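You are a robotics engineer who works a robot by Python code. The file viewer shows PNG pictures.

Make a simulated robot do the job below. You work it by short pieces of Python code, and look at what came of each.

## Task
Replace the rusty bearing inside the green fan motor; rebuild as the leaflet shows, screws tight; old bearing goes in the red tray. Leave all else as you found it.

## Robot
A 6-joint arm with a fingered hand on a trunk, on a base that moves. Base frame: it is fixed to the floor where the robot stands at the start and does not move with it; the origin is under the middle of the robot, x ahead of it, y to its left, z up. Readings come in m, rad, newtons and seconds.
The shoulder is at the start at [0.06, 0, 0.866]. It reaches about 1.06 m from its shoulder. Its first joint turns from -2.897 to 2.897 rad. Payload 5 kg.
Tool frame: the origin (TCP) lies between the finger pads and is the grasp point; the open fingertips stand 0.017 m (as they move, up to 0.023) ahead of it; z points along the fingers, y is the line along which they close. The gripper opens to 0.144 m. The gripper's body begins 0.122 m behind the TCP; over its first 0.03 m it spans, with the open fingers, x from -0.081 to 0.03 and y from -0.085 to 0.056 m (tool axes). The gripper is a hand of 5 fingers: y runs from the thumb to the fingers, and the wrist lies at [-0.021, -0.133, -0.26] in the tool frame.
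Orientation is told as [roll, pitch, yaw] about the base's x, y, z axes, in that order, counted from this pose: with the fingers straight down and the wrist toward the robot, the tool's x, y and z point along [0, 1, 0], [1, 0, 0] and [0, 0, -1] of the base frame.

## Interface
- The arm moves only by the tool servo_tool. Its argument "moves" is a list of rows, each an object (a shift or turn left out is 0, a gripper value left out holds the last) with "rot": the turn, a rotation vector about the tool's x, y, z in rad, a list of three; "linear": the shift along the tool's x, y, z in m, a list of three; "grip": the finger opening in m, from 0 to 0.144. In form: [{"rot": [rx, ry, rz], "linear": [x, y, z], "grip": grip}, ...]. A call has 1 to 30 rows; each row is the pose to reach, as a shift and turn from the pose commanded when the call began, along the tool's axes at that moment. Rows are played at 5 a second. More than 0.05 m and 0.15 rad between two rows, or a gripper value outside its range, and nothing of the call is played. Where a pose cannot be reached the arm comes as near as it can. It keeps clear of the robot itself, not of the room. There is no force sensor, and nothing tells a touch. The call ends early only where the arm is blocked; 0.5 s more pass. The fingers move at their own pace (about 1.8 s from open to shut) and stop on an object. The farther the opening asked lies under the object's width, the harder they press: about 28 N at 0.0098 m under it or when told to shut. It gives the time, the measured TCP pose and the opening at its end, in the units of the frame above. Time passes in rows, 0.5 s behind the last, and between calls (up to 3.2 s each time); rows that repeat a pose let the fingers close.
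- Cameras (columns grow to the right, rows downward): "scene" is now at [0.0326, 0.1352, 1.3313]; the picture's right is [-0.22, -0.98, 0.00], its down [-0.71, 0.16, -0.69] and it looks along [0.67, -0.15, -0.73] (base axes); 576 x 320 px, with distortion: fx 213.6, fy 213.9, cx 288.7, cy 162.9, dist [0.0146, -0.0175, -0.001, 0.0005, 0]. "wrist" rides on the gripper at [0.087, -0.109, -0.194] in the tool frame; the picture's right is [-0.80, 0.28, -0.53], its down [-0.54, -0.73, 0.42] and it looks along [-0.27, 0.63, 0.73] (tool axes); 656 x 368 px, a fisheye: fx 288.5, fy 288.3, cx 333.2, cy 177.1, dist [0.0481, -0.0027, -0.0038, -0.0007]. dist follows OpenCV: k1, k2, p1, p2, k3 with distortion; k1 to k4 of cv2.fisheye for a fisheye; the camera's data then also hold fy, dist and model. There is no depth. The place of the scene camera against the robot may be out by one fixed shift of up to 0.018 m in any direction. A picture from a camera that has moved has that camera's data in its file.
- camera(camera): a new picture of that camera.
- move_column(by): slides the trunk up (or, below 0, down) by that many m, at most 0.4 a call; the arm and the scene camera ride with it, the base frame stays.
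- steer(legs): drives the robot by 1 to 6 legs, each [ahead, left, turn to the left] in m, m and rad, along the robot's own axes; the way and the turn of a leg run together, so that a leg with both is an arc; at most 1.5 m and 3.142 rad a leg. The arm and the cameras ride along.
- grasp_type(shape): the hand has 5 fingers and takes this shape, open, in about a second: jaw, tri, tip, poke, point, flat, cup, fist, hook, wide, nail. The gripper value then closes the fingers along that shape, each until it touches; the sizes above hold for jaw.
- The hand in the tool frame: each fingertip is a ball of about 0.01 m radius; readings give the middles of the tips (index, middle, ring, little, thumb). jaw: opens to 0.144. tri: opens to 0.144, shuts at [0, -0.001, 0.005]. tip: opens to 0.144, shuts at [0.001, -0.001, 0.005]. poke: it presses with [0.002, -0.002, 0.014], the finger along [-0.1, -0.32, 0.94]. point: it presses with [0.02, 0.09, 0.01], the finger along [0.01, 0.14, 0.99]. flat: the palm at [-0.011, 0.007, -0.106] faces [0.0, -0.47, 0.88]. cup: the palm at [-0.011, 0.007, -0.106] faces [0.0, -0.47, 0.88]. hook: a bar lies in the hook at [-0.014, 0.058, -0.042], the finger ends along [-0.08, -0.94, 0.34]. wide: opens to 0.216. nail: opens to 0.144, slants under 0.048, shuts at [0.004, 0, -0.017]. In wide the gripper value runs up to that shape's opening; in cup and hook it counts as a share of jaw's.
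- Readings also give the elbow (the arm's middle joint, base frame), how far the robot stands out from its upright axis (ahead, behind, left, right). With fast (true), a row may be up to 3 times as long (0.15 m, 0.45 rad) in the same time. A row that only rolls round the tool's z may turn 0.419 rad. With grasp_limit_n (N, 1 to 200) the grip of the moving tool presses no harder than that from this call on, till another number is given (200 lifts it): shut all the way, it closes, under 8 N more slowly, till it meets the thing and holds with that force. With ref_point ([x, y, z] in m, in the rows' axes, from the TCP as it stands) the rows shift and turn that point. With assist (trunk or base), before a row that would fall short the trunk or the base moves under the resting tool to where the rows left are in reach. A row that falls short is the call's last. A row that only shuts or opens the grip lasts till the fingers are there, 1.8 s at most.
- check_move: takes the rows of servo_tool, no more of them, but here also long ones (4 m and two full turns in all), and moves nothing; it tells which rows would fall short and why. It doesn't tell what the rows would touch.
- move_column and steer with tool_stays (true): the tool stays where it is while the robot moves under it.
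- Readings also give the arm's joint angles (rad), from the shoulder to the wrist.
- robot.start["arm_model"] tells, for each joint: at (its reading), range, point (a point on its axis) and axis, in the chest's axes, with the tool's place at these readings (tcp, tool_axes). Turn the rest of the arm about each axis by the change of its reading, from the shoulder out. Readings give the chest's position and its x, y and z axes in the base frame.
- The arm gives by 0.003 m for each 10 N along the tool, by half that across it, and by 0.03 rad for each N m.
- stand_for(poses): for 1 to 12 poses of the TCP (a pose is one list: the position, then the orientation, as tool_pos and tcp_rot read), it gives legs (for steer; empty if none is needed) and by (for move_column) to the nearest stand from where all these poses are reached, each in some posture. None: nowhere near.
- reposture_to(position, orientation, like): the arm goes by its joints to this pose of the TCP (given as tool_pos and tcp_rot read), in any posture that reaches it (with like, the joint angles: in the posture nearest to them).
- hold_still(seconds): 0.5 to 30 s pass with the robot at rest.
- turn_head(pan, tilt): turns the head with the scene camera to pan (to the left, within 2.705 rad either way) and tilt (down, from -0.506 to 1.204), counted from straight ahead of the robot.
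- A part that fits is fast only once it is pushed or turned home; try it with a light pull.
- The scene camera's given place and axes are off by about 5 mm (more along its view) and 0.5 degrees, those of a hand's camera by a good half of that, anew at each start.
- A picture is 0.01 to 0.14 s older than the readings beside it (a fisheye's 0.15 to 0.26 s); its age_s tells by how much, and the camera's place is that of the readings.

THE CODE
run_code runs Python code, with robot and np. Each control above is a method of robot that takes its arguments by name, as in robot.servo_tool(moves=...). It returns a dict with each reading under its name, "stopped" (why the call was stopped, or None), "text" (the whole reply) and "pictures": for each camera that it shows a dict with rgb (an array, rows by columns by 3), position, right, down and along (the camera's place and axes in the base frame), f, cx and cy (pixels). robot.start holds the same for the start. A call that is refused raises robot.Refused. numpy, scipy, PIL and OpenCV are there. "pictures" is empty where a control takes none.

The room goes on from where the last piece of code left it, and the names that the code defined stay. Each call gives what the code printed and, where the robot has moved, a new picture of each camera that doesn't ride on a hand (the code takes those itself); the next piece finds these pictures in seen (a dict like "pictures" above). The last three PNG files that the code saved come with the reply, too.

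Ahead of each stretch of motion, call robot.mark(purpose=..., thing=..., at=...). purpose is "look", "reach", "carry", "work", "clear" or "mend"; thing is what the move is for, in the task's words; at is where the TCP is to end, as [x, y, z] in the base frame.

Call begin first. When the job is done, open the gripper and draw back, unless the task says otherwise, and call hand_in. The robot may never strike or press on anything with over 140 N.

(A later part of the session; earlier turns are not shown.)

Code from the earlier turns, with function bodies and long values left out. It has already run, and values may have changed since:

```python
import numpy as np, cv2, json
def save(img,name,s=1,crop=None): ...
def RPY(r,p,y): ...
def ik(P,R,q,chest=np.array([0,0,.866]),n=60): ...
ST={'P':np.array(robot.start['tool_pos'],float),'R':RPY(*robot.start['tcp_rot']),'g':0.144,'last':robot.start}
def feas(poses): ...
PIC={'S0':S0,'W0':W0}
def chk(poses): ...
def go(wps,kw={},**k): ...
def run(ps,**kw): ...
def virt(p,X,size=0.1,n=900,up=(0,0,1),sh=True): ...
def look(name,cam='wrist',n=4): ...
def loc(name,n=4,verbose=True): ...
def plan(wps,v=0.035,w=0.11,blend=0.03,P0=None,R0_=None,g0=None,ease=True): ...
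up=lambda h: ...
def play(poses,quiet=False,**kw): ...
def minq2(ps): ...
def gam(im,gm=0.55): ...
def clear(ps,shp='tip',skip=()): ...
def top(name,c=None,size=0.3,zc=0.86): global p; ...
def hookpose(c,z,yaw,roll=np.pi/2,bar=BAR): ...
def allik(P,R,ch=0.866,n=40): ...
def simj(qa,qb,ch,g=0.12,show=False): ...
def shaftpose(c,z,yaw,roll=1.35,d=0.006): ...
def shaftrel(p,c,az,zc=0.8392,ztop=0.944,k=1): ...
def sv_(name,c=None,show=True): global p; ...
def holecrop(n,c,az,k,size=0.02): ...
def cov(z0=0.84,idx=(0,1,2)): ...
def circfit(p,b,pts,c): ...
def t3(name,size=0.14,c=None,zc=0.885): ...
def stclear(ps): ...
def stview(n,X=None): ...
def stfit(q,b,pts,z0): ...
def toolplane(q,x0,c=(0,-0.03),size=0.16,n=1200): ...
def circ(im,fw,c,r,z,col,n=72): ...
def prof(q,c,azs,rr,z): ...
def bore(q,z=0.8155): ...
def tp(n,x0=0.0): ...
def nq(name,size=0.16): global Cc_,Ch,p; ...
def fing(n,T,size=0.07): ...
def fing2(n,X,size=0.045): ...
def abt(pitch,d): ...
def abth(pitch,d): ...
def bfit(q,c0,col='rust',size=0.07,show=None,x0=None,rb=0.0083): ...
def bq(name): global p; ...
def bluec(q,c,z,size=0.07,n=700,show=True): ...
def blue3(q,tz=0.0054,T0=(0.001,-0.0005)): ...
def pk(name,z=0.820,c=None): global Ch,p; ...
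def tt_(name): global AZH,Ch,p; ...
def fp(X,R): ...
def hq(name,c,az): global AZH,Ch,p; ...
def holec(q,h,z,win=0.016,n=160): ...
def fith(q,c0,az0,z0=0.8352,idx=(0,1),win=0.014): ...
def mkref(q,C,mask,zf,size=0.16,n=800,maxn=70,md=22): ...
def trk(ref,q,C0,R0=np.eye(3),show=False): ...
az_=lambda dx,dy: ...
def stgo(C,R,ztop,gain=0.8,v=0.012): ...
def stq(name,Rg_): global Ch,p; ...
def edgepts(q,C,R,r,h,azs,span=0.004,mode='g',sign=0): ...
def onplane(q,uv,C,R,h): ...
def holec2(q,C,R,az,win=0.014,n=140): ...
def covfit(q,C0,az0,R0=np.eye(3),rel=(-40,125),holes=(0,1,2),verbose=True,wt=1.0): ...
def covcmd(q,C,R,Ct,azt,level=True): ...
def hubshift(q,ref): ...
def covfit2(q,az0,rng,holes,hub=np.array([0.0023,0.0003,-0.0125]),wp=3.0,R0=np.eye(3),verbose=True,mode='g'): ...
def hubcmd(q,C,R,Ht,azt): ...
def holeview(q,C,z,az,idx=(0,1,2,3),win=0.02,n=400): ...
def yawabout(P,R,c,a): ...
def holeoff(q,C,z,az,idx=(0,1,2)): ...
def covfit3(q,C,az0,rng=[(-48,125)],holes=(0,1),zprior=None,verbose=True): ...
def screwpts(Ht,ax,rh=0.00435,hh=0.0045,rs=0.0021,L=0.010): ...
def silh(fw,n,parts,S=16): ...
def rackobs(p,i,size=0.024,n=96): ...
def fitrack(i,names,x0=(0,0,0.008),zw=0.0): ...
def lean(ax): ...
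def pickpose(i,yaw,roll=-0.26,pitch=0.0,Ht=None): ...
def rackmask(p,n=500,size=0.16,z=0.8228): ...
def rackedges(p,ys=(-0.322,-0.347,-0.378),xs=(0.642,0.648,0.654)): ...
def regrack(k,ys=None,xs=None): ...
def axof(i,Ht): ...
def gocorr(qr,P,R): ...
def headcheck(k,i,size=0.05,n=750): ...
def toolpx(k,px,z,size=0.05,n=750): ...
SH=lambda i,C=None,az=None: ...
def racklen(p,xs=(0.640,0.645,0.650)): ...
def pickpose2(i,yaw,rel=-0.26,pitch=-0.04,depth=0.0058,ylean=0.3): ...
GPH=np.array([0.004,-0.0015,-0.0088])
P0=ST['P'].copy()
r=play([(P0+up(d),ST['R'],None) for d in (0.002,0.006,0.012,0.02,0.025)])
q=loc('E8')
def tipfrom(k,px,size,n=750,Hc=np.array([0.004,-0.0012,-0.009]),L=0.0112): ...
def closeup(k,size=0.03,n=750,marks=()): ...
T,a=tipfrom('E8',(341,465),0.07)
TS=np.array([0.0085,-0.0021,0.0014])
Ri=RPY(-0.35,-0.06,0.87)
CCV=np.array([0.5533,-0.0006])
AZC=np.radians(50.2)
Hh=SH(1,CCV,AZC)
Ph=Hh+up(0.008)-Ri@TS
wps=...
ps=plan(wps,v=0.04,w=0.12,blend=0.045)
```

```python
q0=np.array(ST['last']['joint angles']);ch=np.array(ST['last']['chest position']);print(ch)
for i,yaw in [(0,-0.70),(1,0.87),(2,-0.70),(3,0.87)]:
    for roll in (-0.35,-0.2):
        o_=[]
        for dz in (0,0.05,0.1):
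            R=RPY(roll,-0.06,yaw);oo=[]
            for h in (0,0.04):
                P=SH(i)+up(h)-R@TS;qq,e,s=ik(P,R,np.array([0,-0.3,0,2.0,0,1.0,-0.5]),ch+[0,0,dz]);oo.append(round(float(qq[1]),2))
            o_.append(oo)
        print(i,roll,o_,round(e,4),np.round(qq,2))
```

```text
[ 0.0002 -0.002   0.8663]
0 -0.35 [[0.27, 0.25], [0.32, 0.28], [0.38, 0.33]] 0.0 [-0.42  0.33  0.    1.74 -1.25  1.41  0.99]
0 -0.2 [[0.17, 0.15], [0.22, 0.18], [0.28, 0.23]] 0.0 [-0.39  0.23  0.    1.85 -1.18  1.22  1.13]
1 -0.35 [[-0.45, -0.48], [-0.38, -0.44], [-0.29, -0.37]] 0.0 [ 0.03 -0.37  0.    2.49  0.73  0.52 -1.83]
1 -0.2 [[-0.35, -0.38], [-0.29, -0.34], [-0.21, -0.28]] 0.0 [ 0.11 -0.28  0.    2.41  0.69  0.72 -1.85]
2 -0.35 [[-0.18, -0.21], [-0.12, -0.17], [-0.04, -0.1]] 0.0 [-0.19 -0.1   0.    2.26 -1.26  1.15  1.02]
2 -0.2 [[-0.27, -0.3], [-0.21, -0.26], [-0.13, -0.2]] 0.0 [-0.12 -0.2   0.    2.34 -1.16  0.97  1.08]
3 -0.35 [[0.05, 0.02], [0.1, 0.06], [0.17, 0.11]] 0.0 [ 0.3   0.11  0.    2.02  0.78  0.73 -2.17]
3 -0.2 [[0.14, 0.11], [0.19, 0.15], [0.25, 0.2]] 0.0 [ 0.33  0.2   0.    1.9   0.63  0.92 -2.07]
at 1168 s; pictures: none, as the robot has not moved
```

```python
Ri=RPY(-0.25,-0.06,0.87);Ph=Hh+up(0.007)-Ri@TS
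wps=[((0.665,-0.39,0.93),None),((0.68,-0.25,1.045),None),((0.645,-0.08,1.045),RPY(-0.2,-0.05,0.87)),((0.54,0.07,0.96),RPY(-0.18,-0.05,0.87)),((Ph[0]+0.003,Ph[1]+0.006,0.885),Ri,None,0.03),(Ph,Ri,None,0.012)]
ps=plan(wps,v=0.04,w=0.12,blend=0.04);print(len(ps),feas(ps),minq2(ps));clear(ps,skip=('dome','flange'))
print(chk(ps)['text'][:150])
```

```text
25 (np.float64(9.485572758824985e-06), np.float64(0.05493677203839157), np.float64(0.13150456491605045), array([ 0.0836, -0.3939,  0.    ,  2.3272,  0.4749,  0.8199, -1.6658])) -0.40373033743156905
shaft 14 mm@15 [0, -19, -2]; table 35 mm@24 [0, -10, 4]; red 32 mm@8 [0, -37, -14]; leaf 35 mm@0 [-21, -133, -260]
every row is in reach
fingertips at the last pose, as now bent (base frame): [[0.485, 0.071, 0.865], [0.473, 0.056, 0.931], [0.487, 0.04, 0.945], [0.4
at 1168 s; pictures: scene
```

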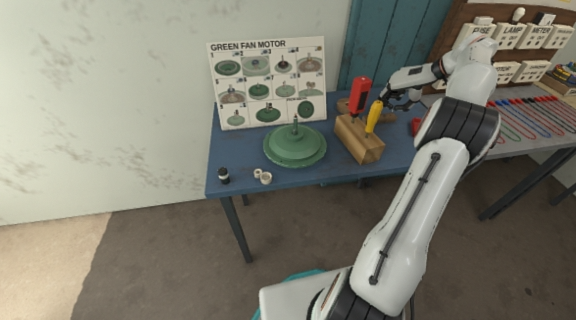

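```python
Ri=RPY(-0.23,-0.05,0.87);Ph=Hh+up(0.007)-Ri@TS
wps=[((0.665,-0.39,0.93),None),((0.68,-0.25,1.045),None),((0.645,-0.08,1.045),RPY(-0.2,-0.05,0.87)),((0.545,0.075,0.972),RPY(-0.16,-0.05,0.87)),((Ph[0]+0.003,Ph[1]+0.006,0.885),Ri,None,0.03),(Ph,Ri,None,0.012)]
ps=plan(wps,v=0.04,w=0.12,blend=0.04);print(len(ps),minq2(ps));clear(ps,skip=('dome','flange'))
r=run(ps);q=loc('E9');print(np.round(q['tips'][[0,4]]*1000,1))
def ring(c,r,n=24):
    t=np.linspace(0,2*np.pi,n,endpoint=False);return np.array(c)+np.c_[r*np.cos(t),r*np.sin(t),0*t]
def insview(k,H,size=0.04,n=800):
    p=PIC[k];T=p['pose'][0]+p['pose'][1]@TS;print('tip-hole mm',np.round((T-H)*1000,2))
    return closeup(k,size,n,[(ring(H,0.0026),(255,0,0)),(ring(T,0.002),(0,0,255))])
save(insview('E9',Hh),'a.png');save(gam(q['rgb'],0.7),'b.png',2)
```

```text
25 -0.38749612898505853
shaft 26 mm@15 [0, -19, -2]; table 35 mm@24 [0, -10, 4]; red 31 mm@8 [0, -37, -14]; leaf 35 mm@0 [-21, -133, -260]
t 1173.9 pos [0.4852, 0.0574, 0.8489] rot [-0.232, -0.042, 0.864] w 0.0027 | err mm [-0.9 -0.4 -1. ] mrad [-7.  4. -6.] stopped None
E9 2 pose [0.4863 0.0577 0.8486] [-0.2321 -0.0448  0.8644] vs cmd [ 0.2 -0.1 -1.3] [-5.3  1.7 -5.7]
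[[  5.1   9.8 -16.1]
 [  2.8 -13.2 -18.1]]
tip-hole mm [ 0.18 -0.09  5.69]
at 1174 s; pictures: scene, a.png, b.png
```

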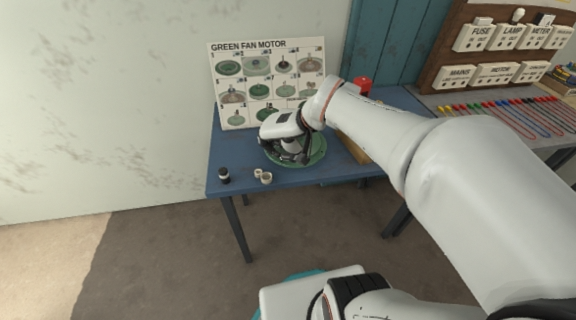

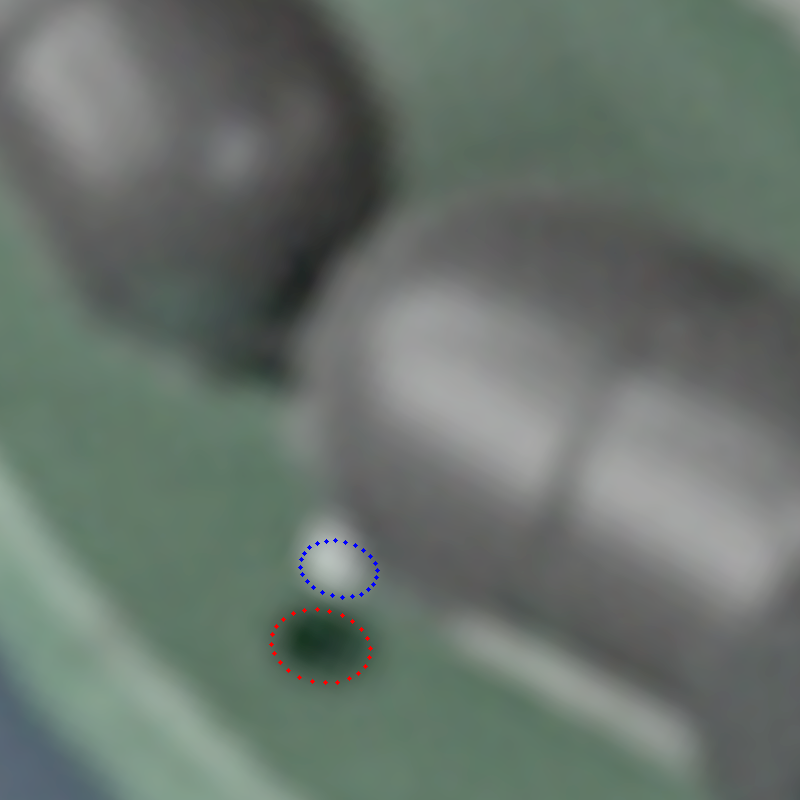

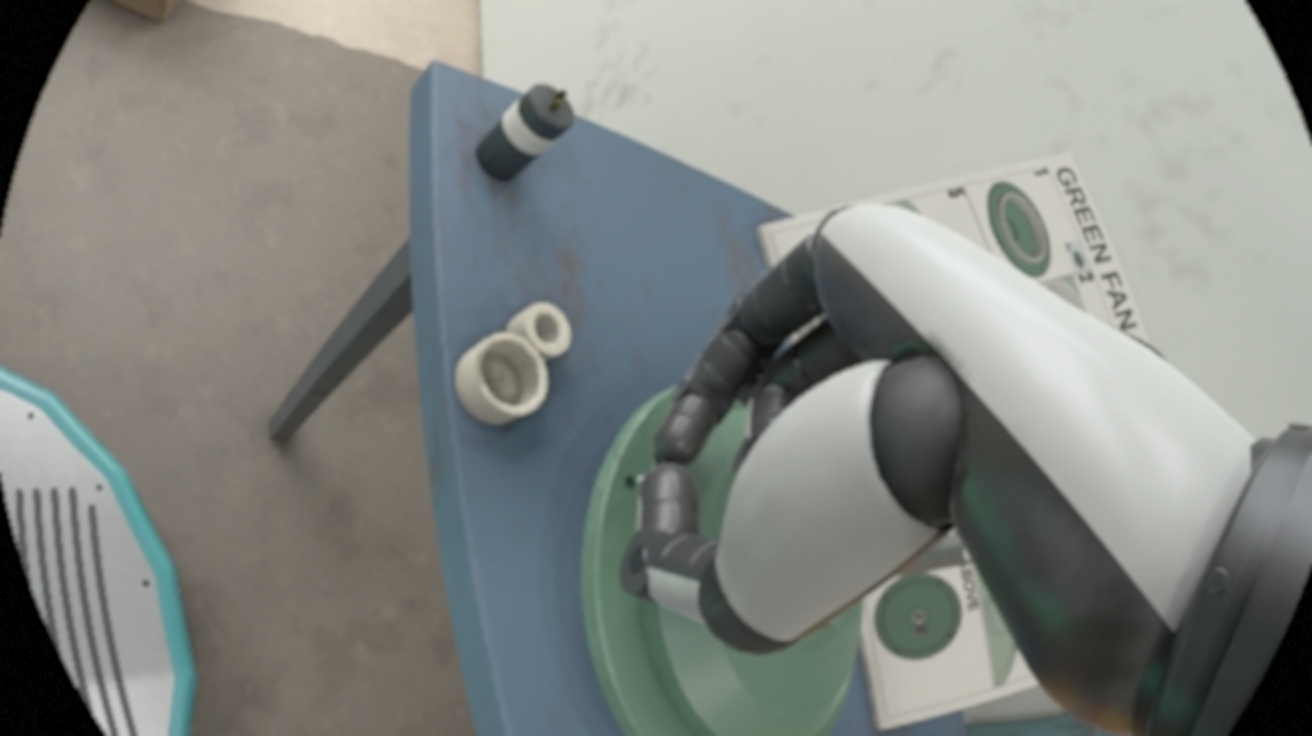

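```python
def tipto(k,Tt,R=None):
    p=PIC[k];T=p['pose'][0]+p['pose'][1]@TS
    if R is None: return p['cmd'][0]+(Tt-T)
    return p['cmd'][0]+p['cmd'][1]@TS+(Tt-T)-R@TS
d=Hh-q['position'];d/=-d[2];print(d)
P1=tipto('E9',Hh-d*0.0008+up(0.0004))
r=go([(P1,None,None,0.003)]);q=loc('E10');save(insview('E10',Hh,0.03),'a.png')
```

```text
[ 0.9622  0.0326 -1.    ]
t 1174.8 pos [0.4847, 0.0585, 0.8461] rot [-0.232, -0.042, 0.864] w 0.0024 | err mm [-0.5  0.6  0.7] mrad [-7.  4. -6.] stopped None
E10 2 pose [0.4844 0.0579 0.8453] [-0.2322 -0.0445  0.8649] vs cmd [-0.8 -0.  -0.1] [-5.6  1.8 -5.2]
tip-hole mm [-1.73  0.04  2.37]
at 1175 s; pictures: scene, a.png
```

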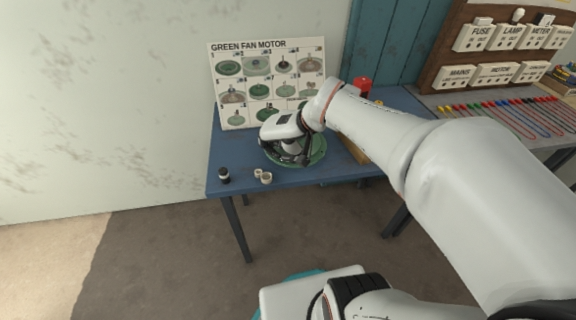

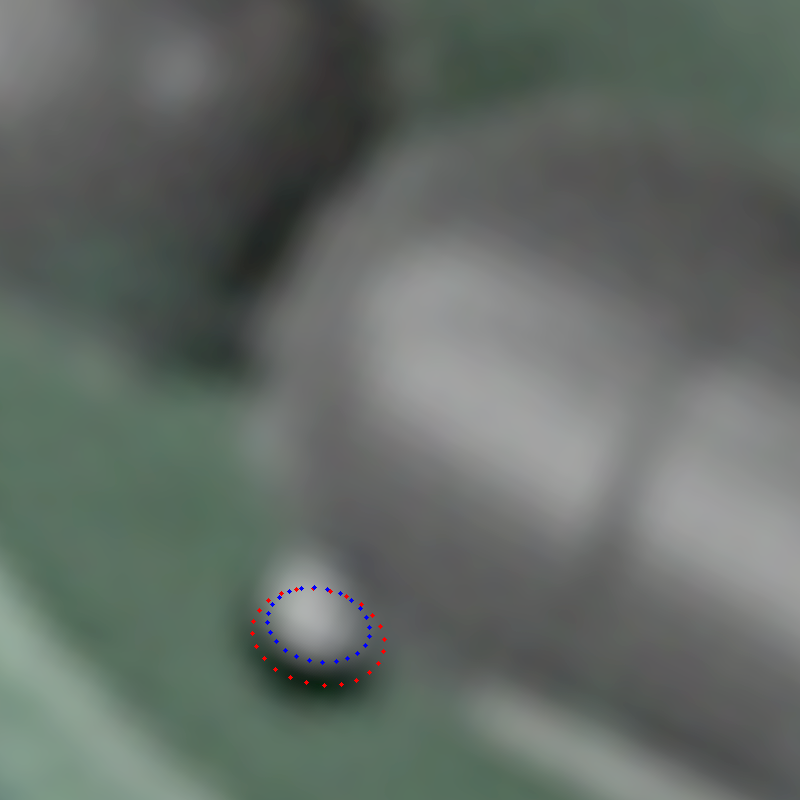

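```python
P0=ST['P'].copy()
r=play([(P0+[0.001,0,-0.0012],ST['R'],None),(P0+[0.0014,0,-0.0026],ST['R'],None),(P0+[0.0014,0,-0.0042],ST['R'],None),(P0+[0.0015,0,-0.0056],ST['R'],None)])
q=loc('E11');print(np.round(q['tips'][[0,4]]*1000,1));save(insview('E11',Hh,0.03),'a.png')
```

```text
t 1175.8 pos [0.4853, 0.0582, 0.8439] rot [-0.233, -0.047, 0.866] w 0.0043 | err mm [-1.4  0.3  4.1] mrad [-4. -0. -4.] stopped None
E11 2 pose [0.4856 0.0577 0.8439] [-0.2339 -0.0478  0.8658] vs cmd [-1.1 -0.2  4. ] [-4.2 -1.5 -4.4]
[[  4.6   9.9 -17.3]
 [  2.8 -13.2 -18.1]]
tip-hole mm [-0.51 -0.07  0.92]
at 1176 s; pictures: scene, a.png
```

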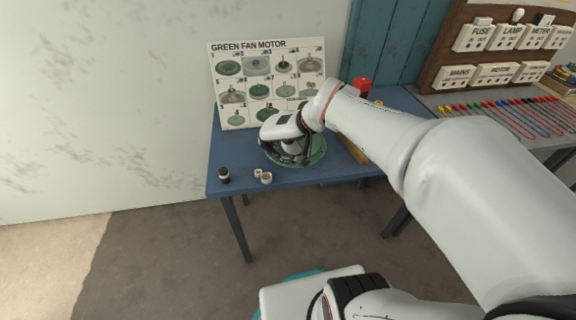

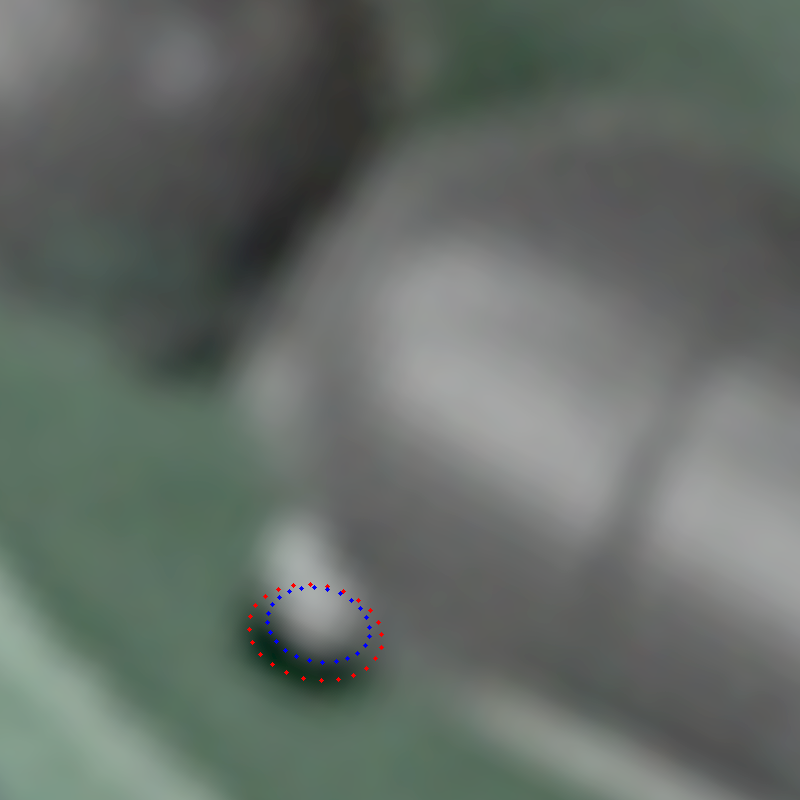

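```python
P0=ST['P'].copy();s_=np.array([-0.0013,0.0003,0])
r=play([(P0+up(0.0035),ST['R'],None),(P0+s_+up(0.0045),ST['R'],None),(P0+s_+up(0.0035),ST['R'],None),(P0+s_+up(0.0022),ST['R'],None),(P0+s_+up(0.001),ST['R'],None)])
q=loc('E12');print(np.round(q['tips'][[0,4]]*1000,1));save(insview('E12',Hh,0.03),'a.png')
```

```text
t 1177.0 pos [0.4847, 0.0573, 0.8454] rot [-0.233, -0.047, 0.866] w 0.0036 | err mm [-0.7 -0.9  4.6] mrad [-4. -0. -4.] stopped None
E12 2 pose [0.485  0.0572 0.8447] [-0.2337 -0.0476  0.8657] vs cmd [-0.4 -1.   3.9] [-4.2 -1.3 -4.5]
[[  4.6   9.9 -17.3]
 [  2.8 -13.2 -18.1]]
tip-hole mm [-1.1  -0.6   1.74]
at 1177 s; pictures: scene, a.png
```

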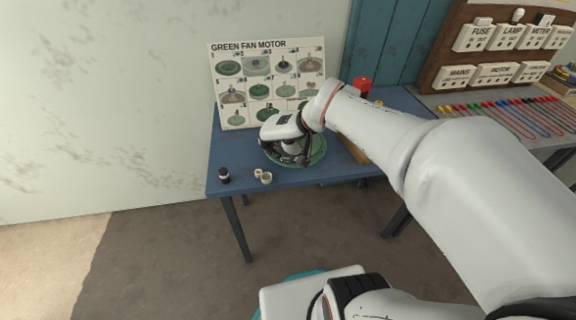

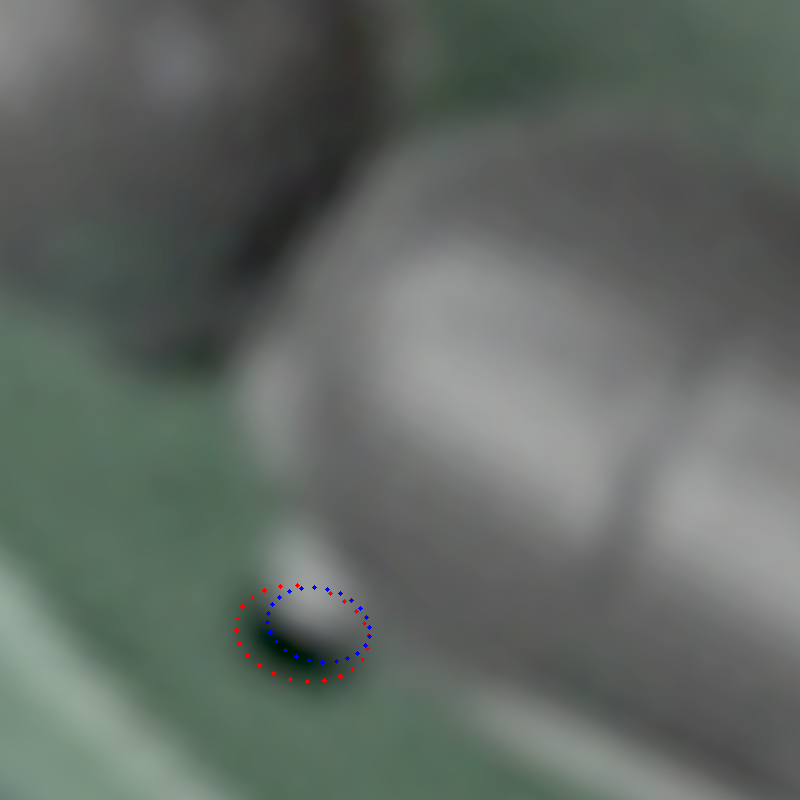

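```python
print(r['text'][:900])
for k in ['E9','E10','E11','E12']: print(k,np.round(PIC[k]['q'],4),np.round(PIC[k]['raw'][0],4),np.round(PIC[k]['cmd'][0],4))
ims=[]
for k in ['E9','E10','E11','E12']:
    im,b,fw=virt(PIC[k],Hh+up(0.005),0.024,450);ims.append(gam(im,0.6))
save(np.hstack(ims),'a.png')
s=look('E12s','scene',12);im,b,fw=virt(s,Hh+up(0.02),0.2,800);save(gam(im,0.7),'b.png')
```

```text
t: 1177.0
tool_pos: [0.4847, 0.0573, 0.8454]
tcp_rot: [-0.233, -0.047, 0.866]
gripper_width: 0.0036
shape: nail
fingertips: [[0.0046, 0.0099, -0.0173], [-0.0121, -0.0039, -0.0808], [-0.0354, -0.0069, -0.0904], [-0.0522, -0.0095, -0.0984], [0.0028, -0.0132, -0.0181]]
joint angles: [0.091, -0.377, 0.0, 2.323, 0.468, 0.831, -1.667]
elbow: [-0.0344, 0.0099, 1.2087]
joints allow a turn about the tool's z of: [0.175, -1.396]
trunk travel left (down, up): [-0.275, 0.315]
robot x, y, heading: [0.0023, 0.0025, -0.002]
stands out: [0.546, 0.319, 0.319, 0.319]
chest position: [0.0004, -0.0001, 0.8662]
chest axes: [[1.0, 0.0, 0.0001], [0.0, 1.0, -0.0005], [-0.0001, 0.0005, 1.0]]
head pan, tilt: [-0.222, 0.815]
E9 [ 0.091 -0.38   0.     2.311  0.45   0.846 -1.653] [0.4874 0.0581 0.8483] [0.4861 0.0578 0.8499]
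E10 [ 0.091 -0.38   0.     2.32   0.459  0.838 -1.66 ] [0.484  0.0572 0.8444] [0.4852 0.0579 0.8454]
E11 [ 0.091 -0.375  0.     2.321  0.469  0.831 -1.667] [0.4859 0.0573 0.8438] [0.4867 0.0579 0.8398]
E12 [ 0.091 -0.377  0.     2.323  0.468  0.831 -1.667] [0.4853 0.0572 0.8439] [0.4854 0.0582 0.8408]
at 1177 s; pictures: a.png, b.png
```

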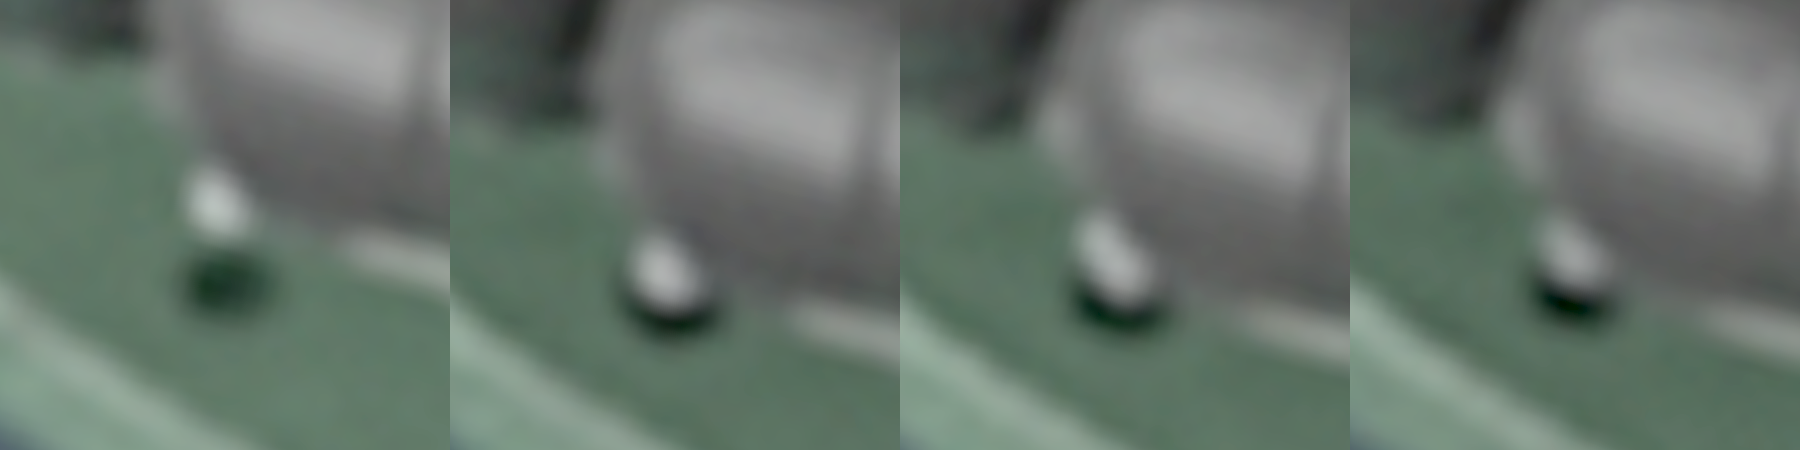

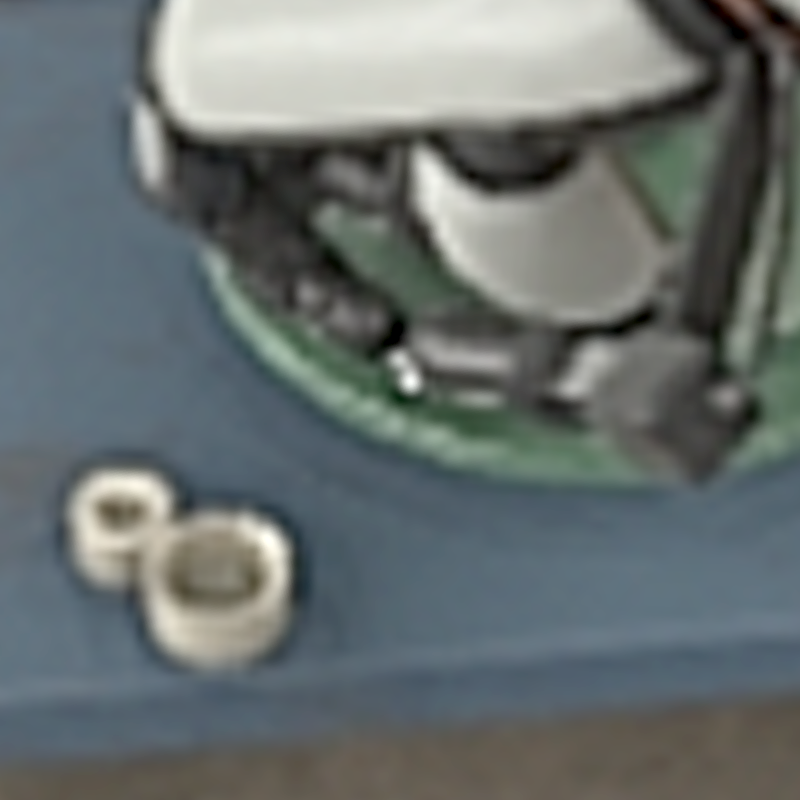

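```python
TS=np.array([0.0075,-0.0008,0.0037])
P1=np.array([0.4845,0.0581,0.8478])
r=go([(np.r_[ST['P'][:2],0.846],None,None,0.004),(P1,None,None,0.002)],blend=0.0005)
q=loc('E13');print(np.round(q['tips'][[0,4]]*1000,1));save(insview('E13',Hh,0.03),'a.png')
```

```text
t 1178.1 pos [0.4836, 0.0589, 0.8469] rot [-0.231, -0.044, 0.867] w 0.0019 | err mm [-0.9  0.8 -0.9] mrad [-5.  3. -3.] stopped None
E13 2 pose [0.4842 0.0579 0.8472] [-0.2326 -0.0461  0.8665] vs cmd [-0.3 -0.2 -0.6] [-4.7  0.5 -3.7]
[[  4.6  10.9 -16.7]
 [  3.6 -11.5 -18.5]]
tip-hole mm [0.17 0.17 2.29]
at 1178 s; pictures: scene, a.png
```

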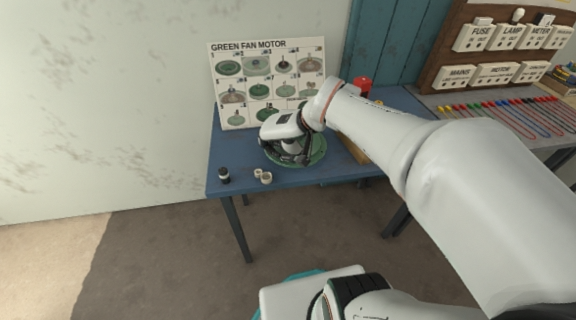

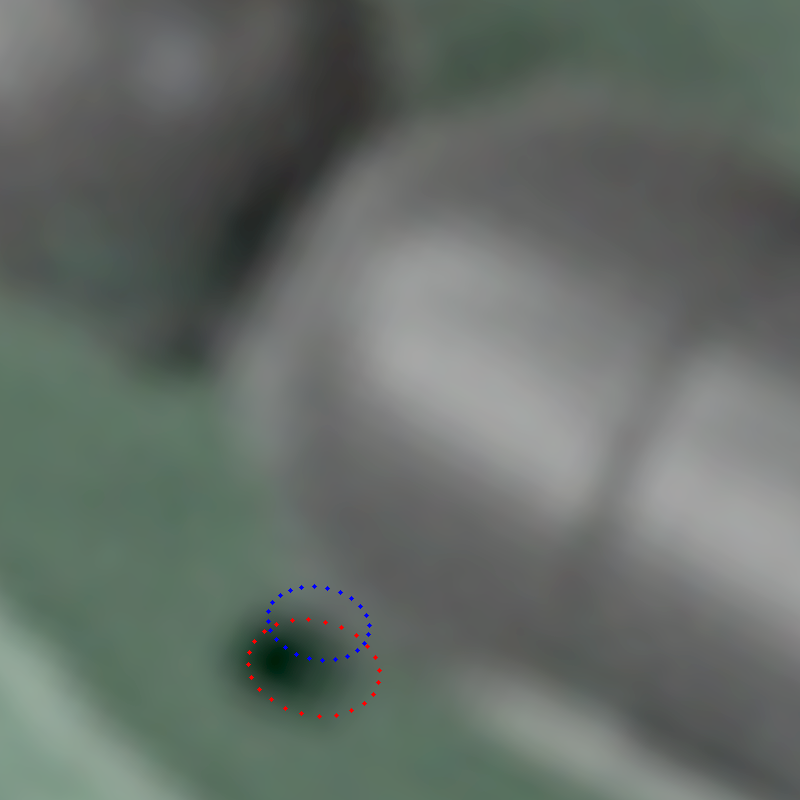

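```python
q=loc('E13b',n=16)
def enh(k,size=0.03,n=600,marks=()):
    p=PIC[k];X=p['pose'][0]+p['pose'][1]@GPH;im,b,fw=virt(p,X,size,n,up=-p['pose'][1][:,2]);f=cv2.GaussianBlur(im.astype(np.float32),(0,0),n*0.0002/size)
    g=(f[...,1]-0.5*(f[...,0]+f[...,2]))/(f.mean(-1)+10);gi=cv2.applyColorMap(np.clip((g+0.03)/0.33*255,0,255).astype(np.uint8),cv2.COLORMAP_TURBO)[...,::-1].copy()
    lo,hi=np.percentile(f,1),np.percentile(f,99.5);li=np.clip((f-lo)/(hi-lo)*255,0,255).astype(np.uint8)
    for m,c in marks:
        for u in fw(m):
            for I in (gi,li): cv2.circle(I,(int(round(u[0])),int(round(u[1]))),1,c,-1)
    return np.vstack([li,gi])
save(np.hstack([enh(k) for k in ['E9','E12','E13b']]),'a.png')
s=look('E13s','scene',16);ims=[]
for k in ['E12s','E13s']:
    im,b,fw=virt(PIC[k],Hh+up(0.01),0.08,600);ims.append(gam(im,0.7))
save(np.hstack(ims),'b.png')
```

```text
E13b 2 pose [0.4842 0.0579 0.8472] [-0.2326 -0.0461  0.8665] vs cmd [-0.3 -0.2 -0.6] [-4.7  0.5 -3.7]
at 1178 s; pictures: a.png, b.png
```

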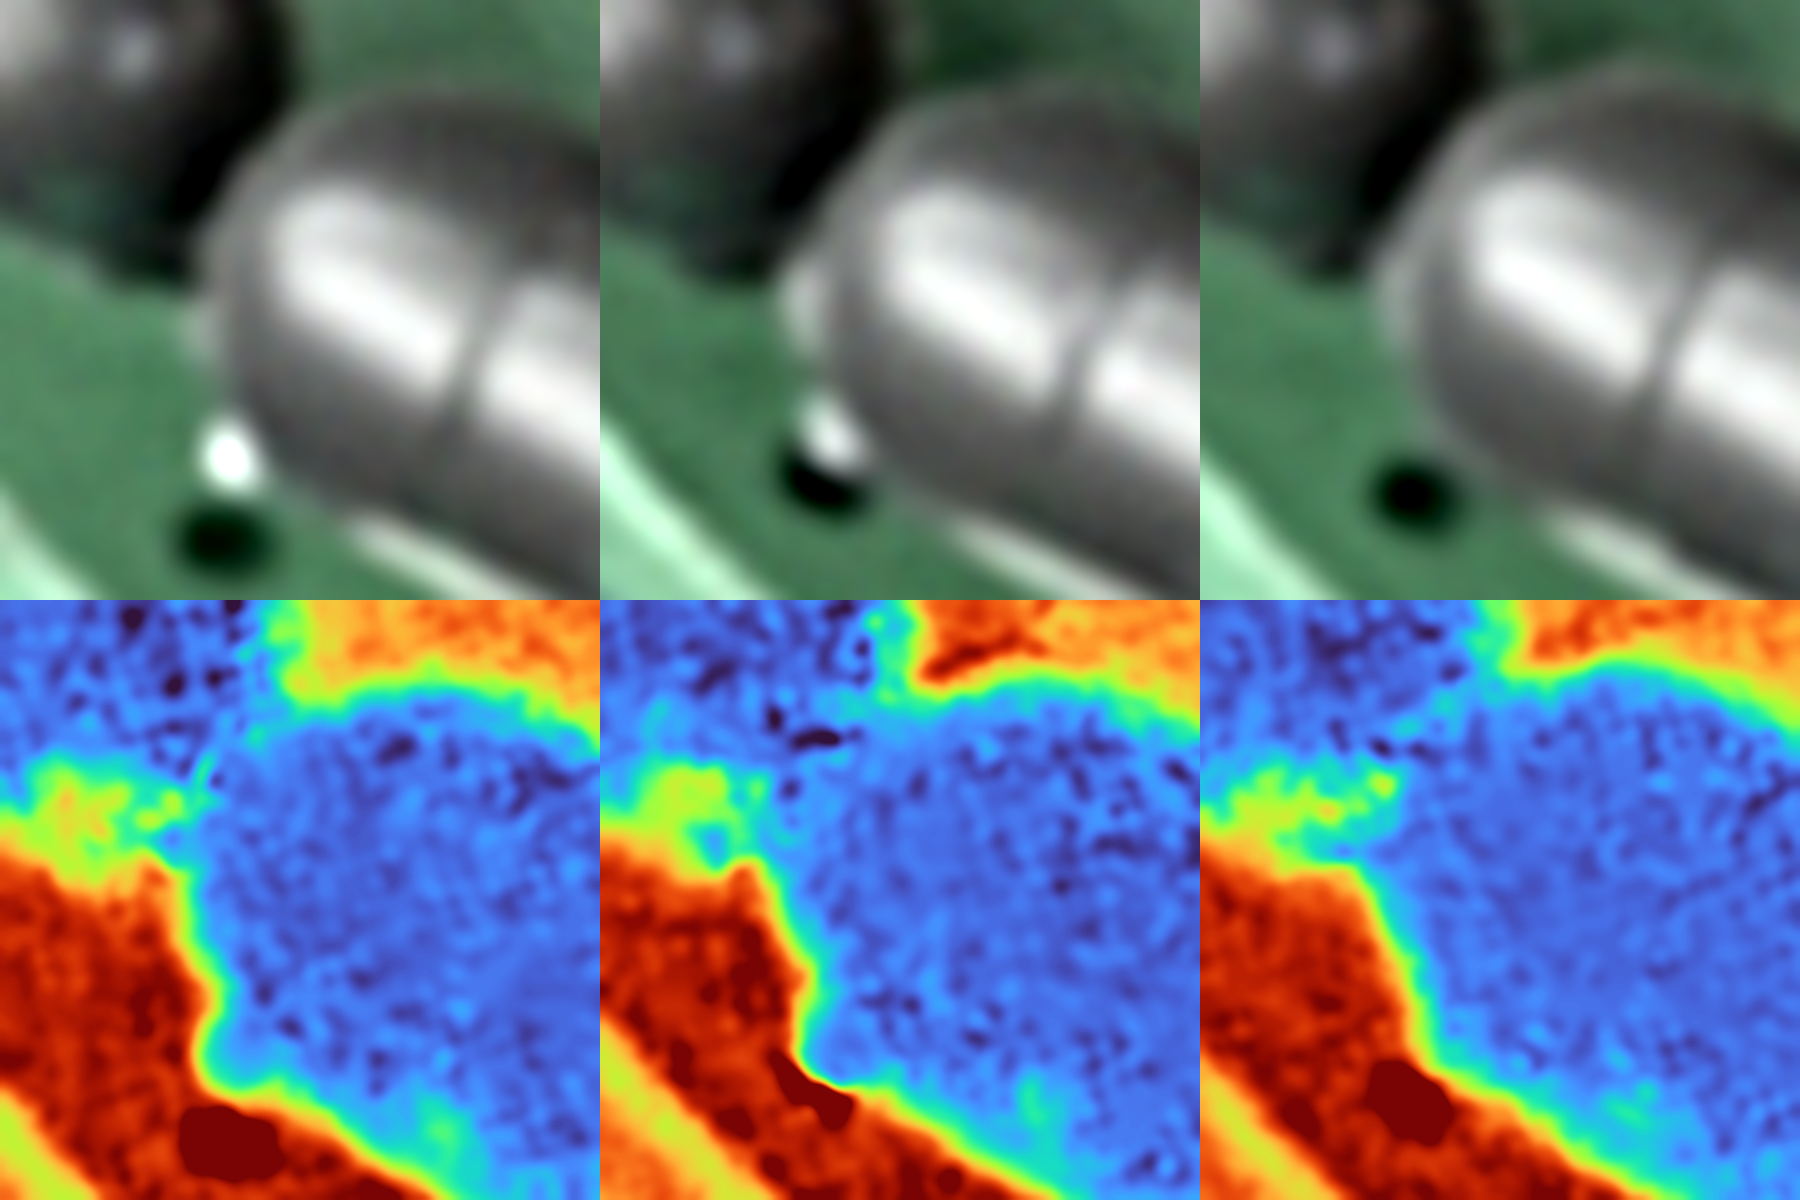

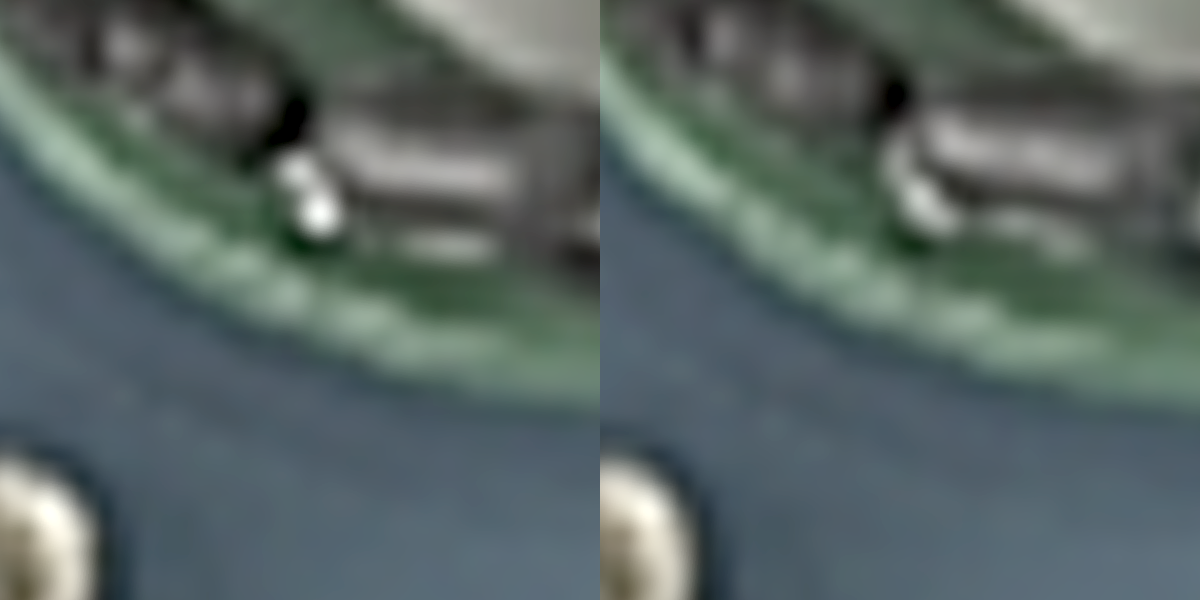

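```python
robot.mark(purpose='mend',thing='screw (into the top cover)',at=[0.4845,0.0605,0.8435])
P0=ST['P'].copy();R_=ST['R']
rows=[P0+[0,0.003,0.0003],P0+[-0.0003,0.0064,0],P0+[-0.0003,0.0066,-0.002],P0+[-0.0003,0.0066,-0.0038],P0+[-0.0003,0.0058,-0.0042],P0+[-0.0003,0.0044,-0.0042],P0+[-0.0003,0.003,-0.0042]]
r=play([(p,R_,None) for p in rows])
q=loc('E14',n=8);print(np.round(q['tips'][[0,4]]*1000,1),np.round(q['raw'][0],4))
s=look('E14s','scene',16);im,b,fw=virt(s,Hh+up(0.01),0.08,600)
save(np.hstack([enh('E14',marks=[(ring(Hh,0.0026),(255,0,0))]),np.vstack([gam(im,0.7),gam(im,0.7)*0])]),'a.png')
```

```text
t 1180.0 pos [0.4833, 0.0599, 0.8424] rot [-0.231, -0.044, 0.867] w 0.0009 | err mm [-0.9 -1.2 -1.2] mrad [-5.  3. -3.] stopped None
E14 2 pose [0.4836 0.0603 0.8425] [-0.2317 -0.0456  0.8663] vs cmd [-0.6 -0.8 -1.1] [-4.5  1.5 -3.8]
[[  4.5  11.1 -14.9]
 [  2.4 -12.7 -18.8]] [0.4838 0.0608 0.8426]
at 1180 s; pictures: scene, a.png
```

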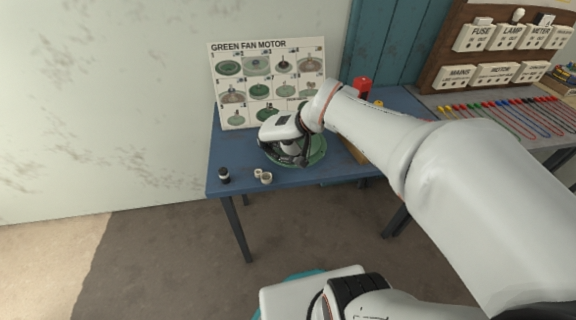

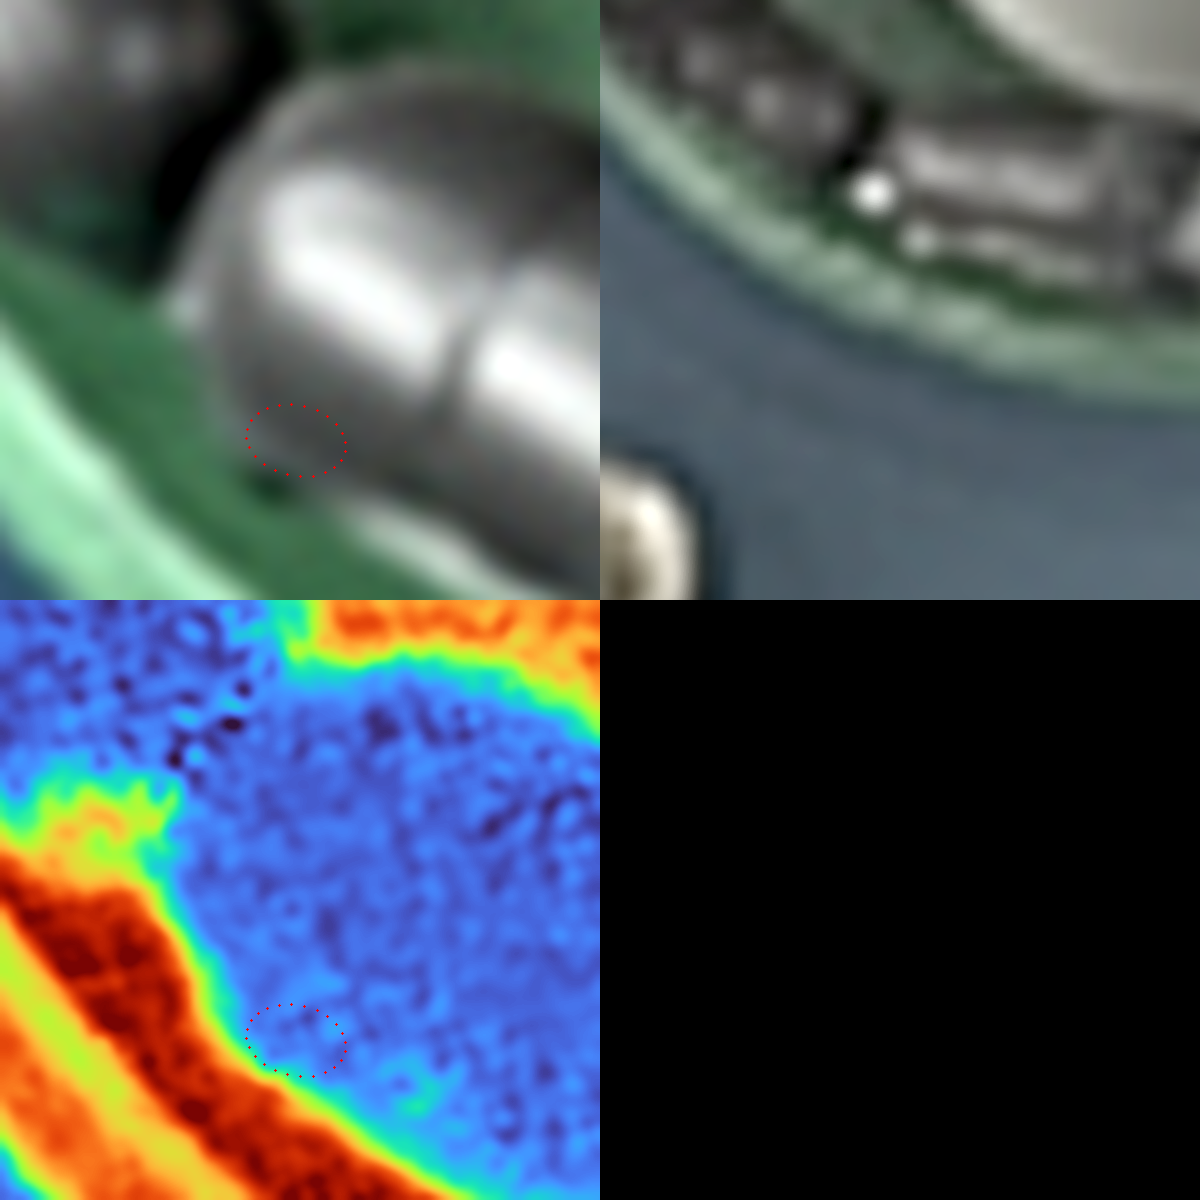

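```python
P0=ST['P'].copy();R_=ST['R']
rows=[P0+[0.0003,-0.0008,-0.0006],P0+[0.0005,-0.0014,-0.0016],P0+[0.0006,-0.0017,-0.0026]]
r=play([(p,R_,None) for p in rows])
q=loc('E15',n=8);print(np.round(q['tips'][[0,4]]*1000,1),np.round(q['raw'][0],4))
s=look('E15s','scene',16);im,b,fw=virt(s,Hh+up(0.01),0.08,600)
save(np.hstack([enh('E15',marks=[(ring(Hh,0.0026),(255,0,0))])[:600],gam(im,0.7)]),'a.png')
```

```text
t 1181.0 pos [0.4836, 0.0587, 0.8414] rot [-0.231, -0.044, 0.867] w 0.001 | err mm [-1.2 -0.7  0.4] mrad [-5.  3. -3.] stopped None
E15 2 pose [0.4845 0.0583 0.8409] [-0.2321 -0.0453  0.8668] vs cmd [-0.3 -1.1 -0.1] [-4.9  1.4 -3.3]
[[  5.9   9.2 -15.6]
 [  3.5 -12.9 -17.4]] [0.4854 0.0579 0.8405]
at 1181 s; pictures: scene, a.png
```

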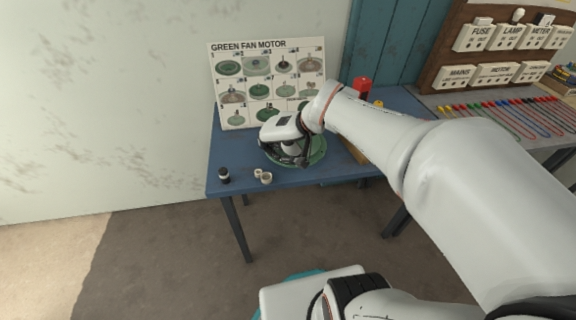

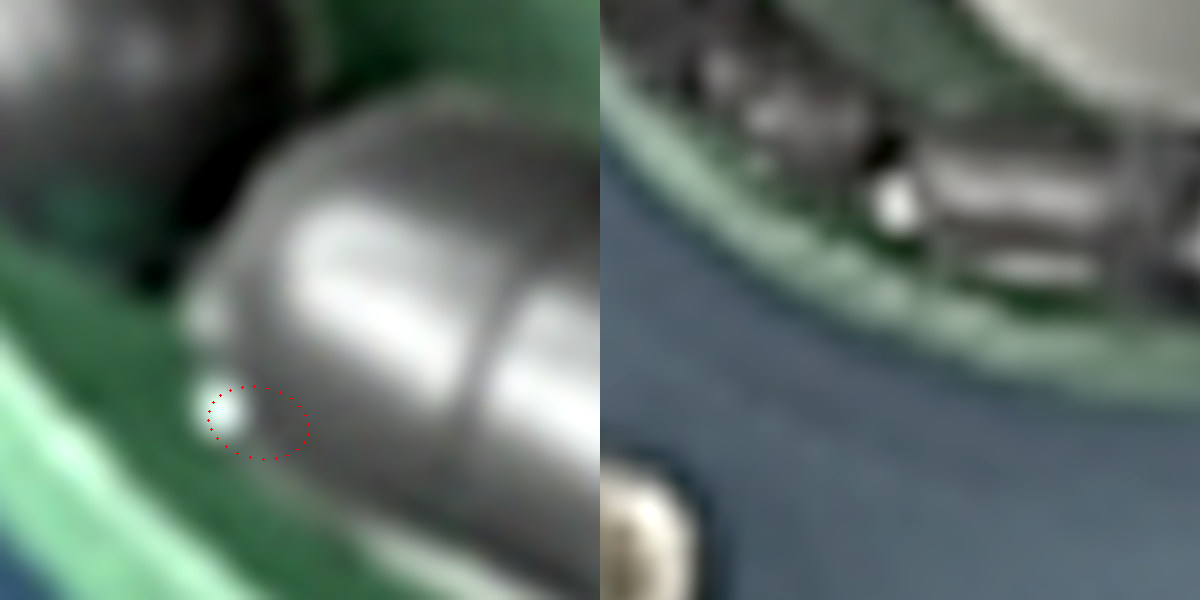

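```python
q=loc('E15b',n=24)
save(np.hstack([enh(k,marks=[(ring(Hh,0.0026),(255,0,0))]) for k in ['E11','E14','E15b']]),'a.png')
im,b,fw=virt(q,Hh,0.12,900);save(gam(im,0.7),'b.png')
```

```text
E15b 2 pose [0.4845 0.0583 0.8409] [-0.2321 -0.0453  0.8668] vs cmd [-0.3 -1.1 -0.1] [-4.9  1.4 -3.3]
at 1181 s; pictures: a.png, b.png
```

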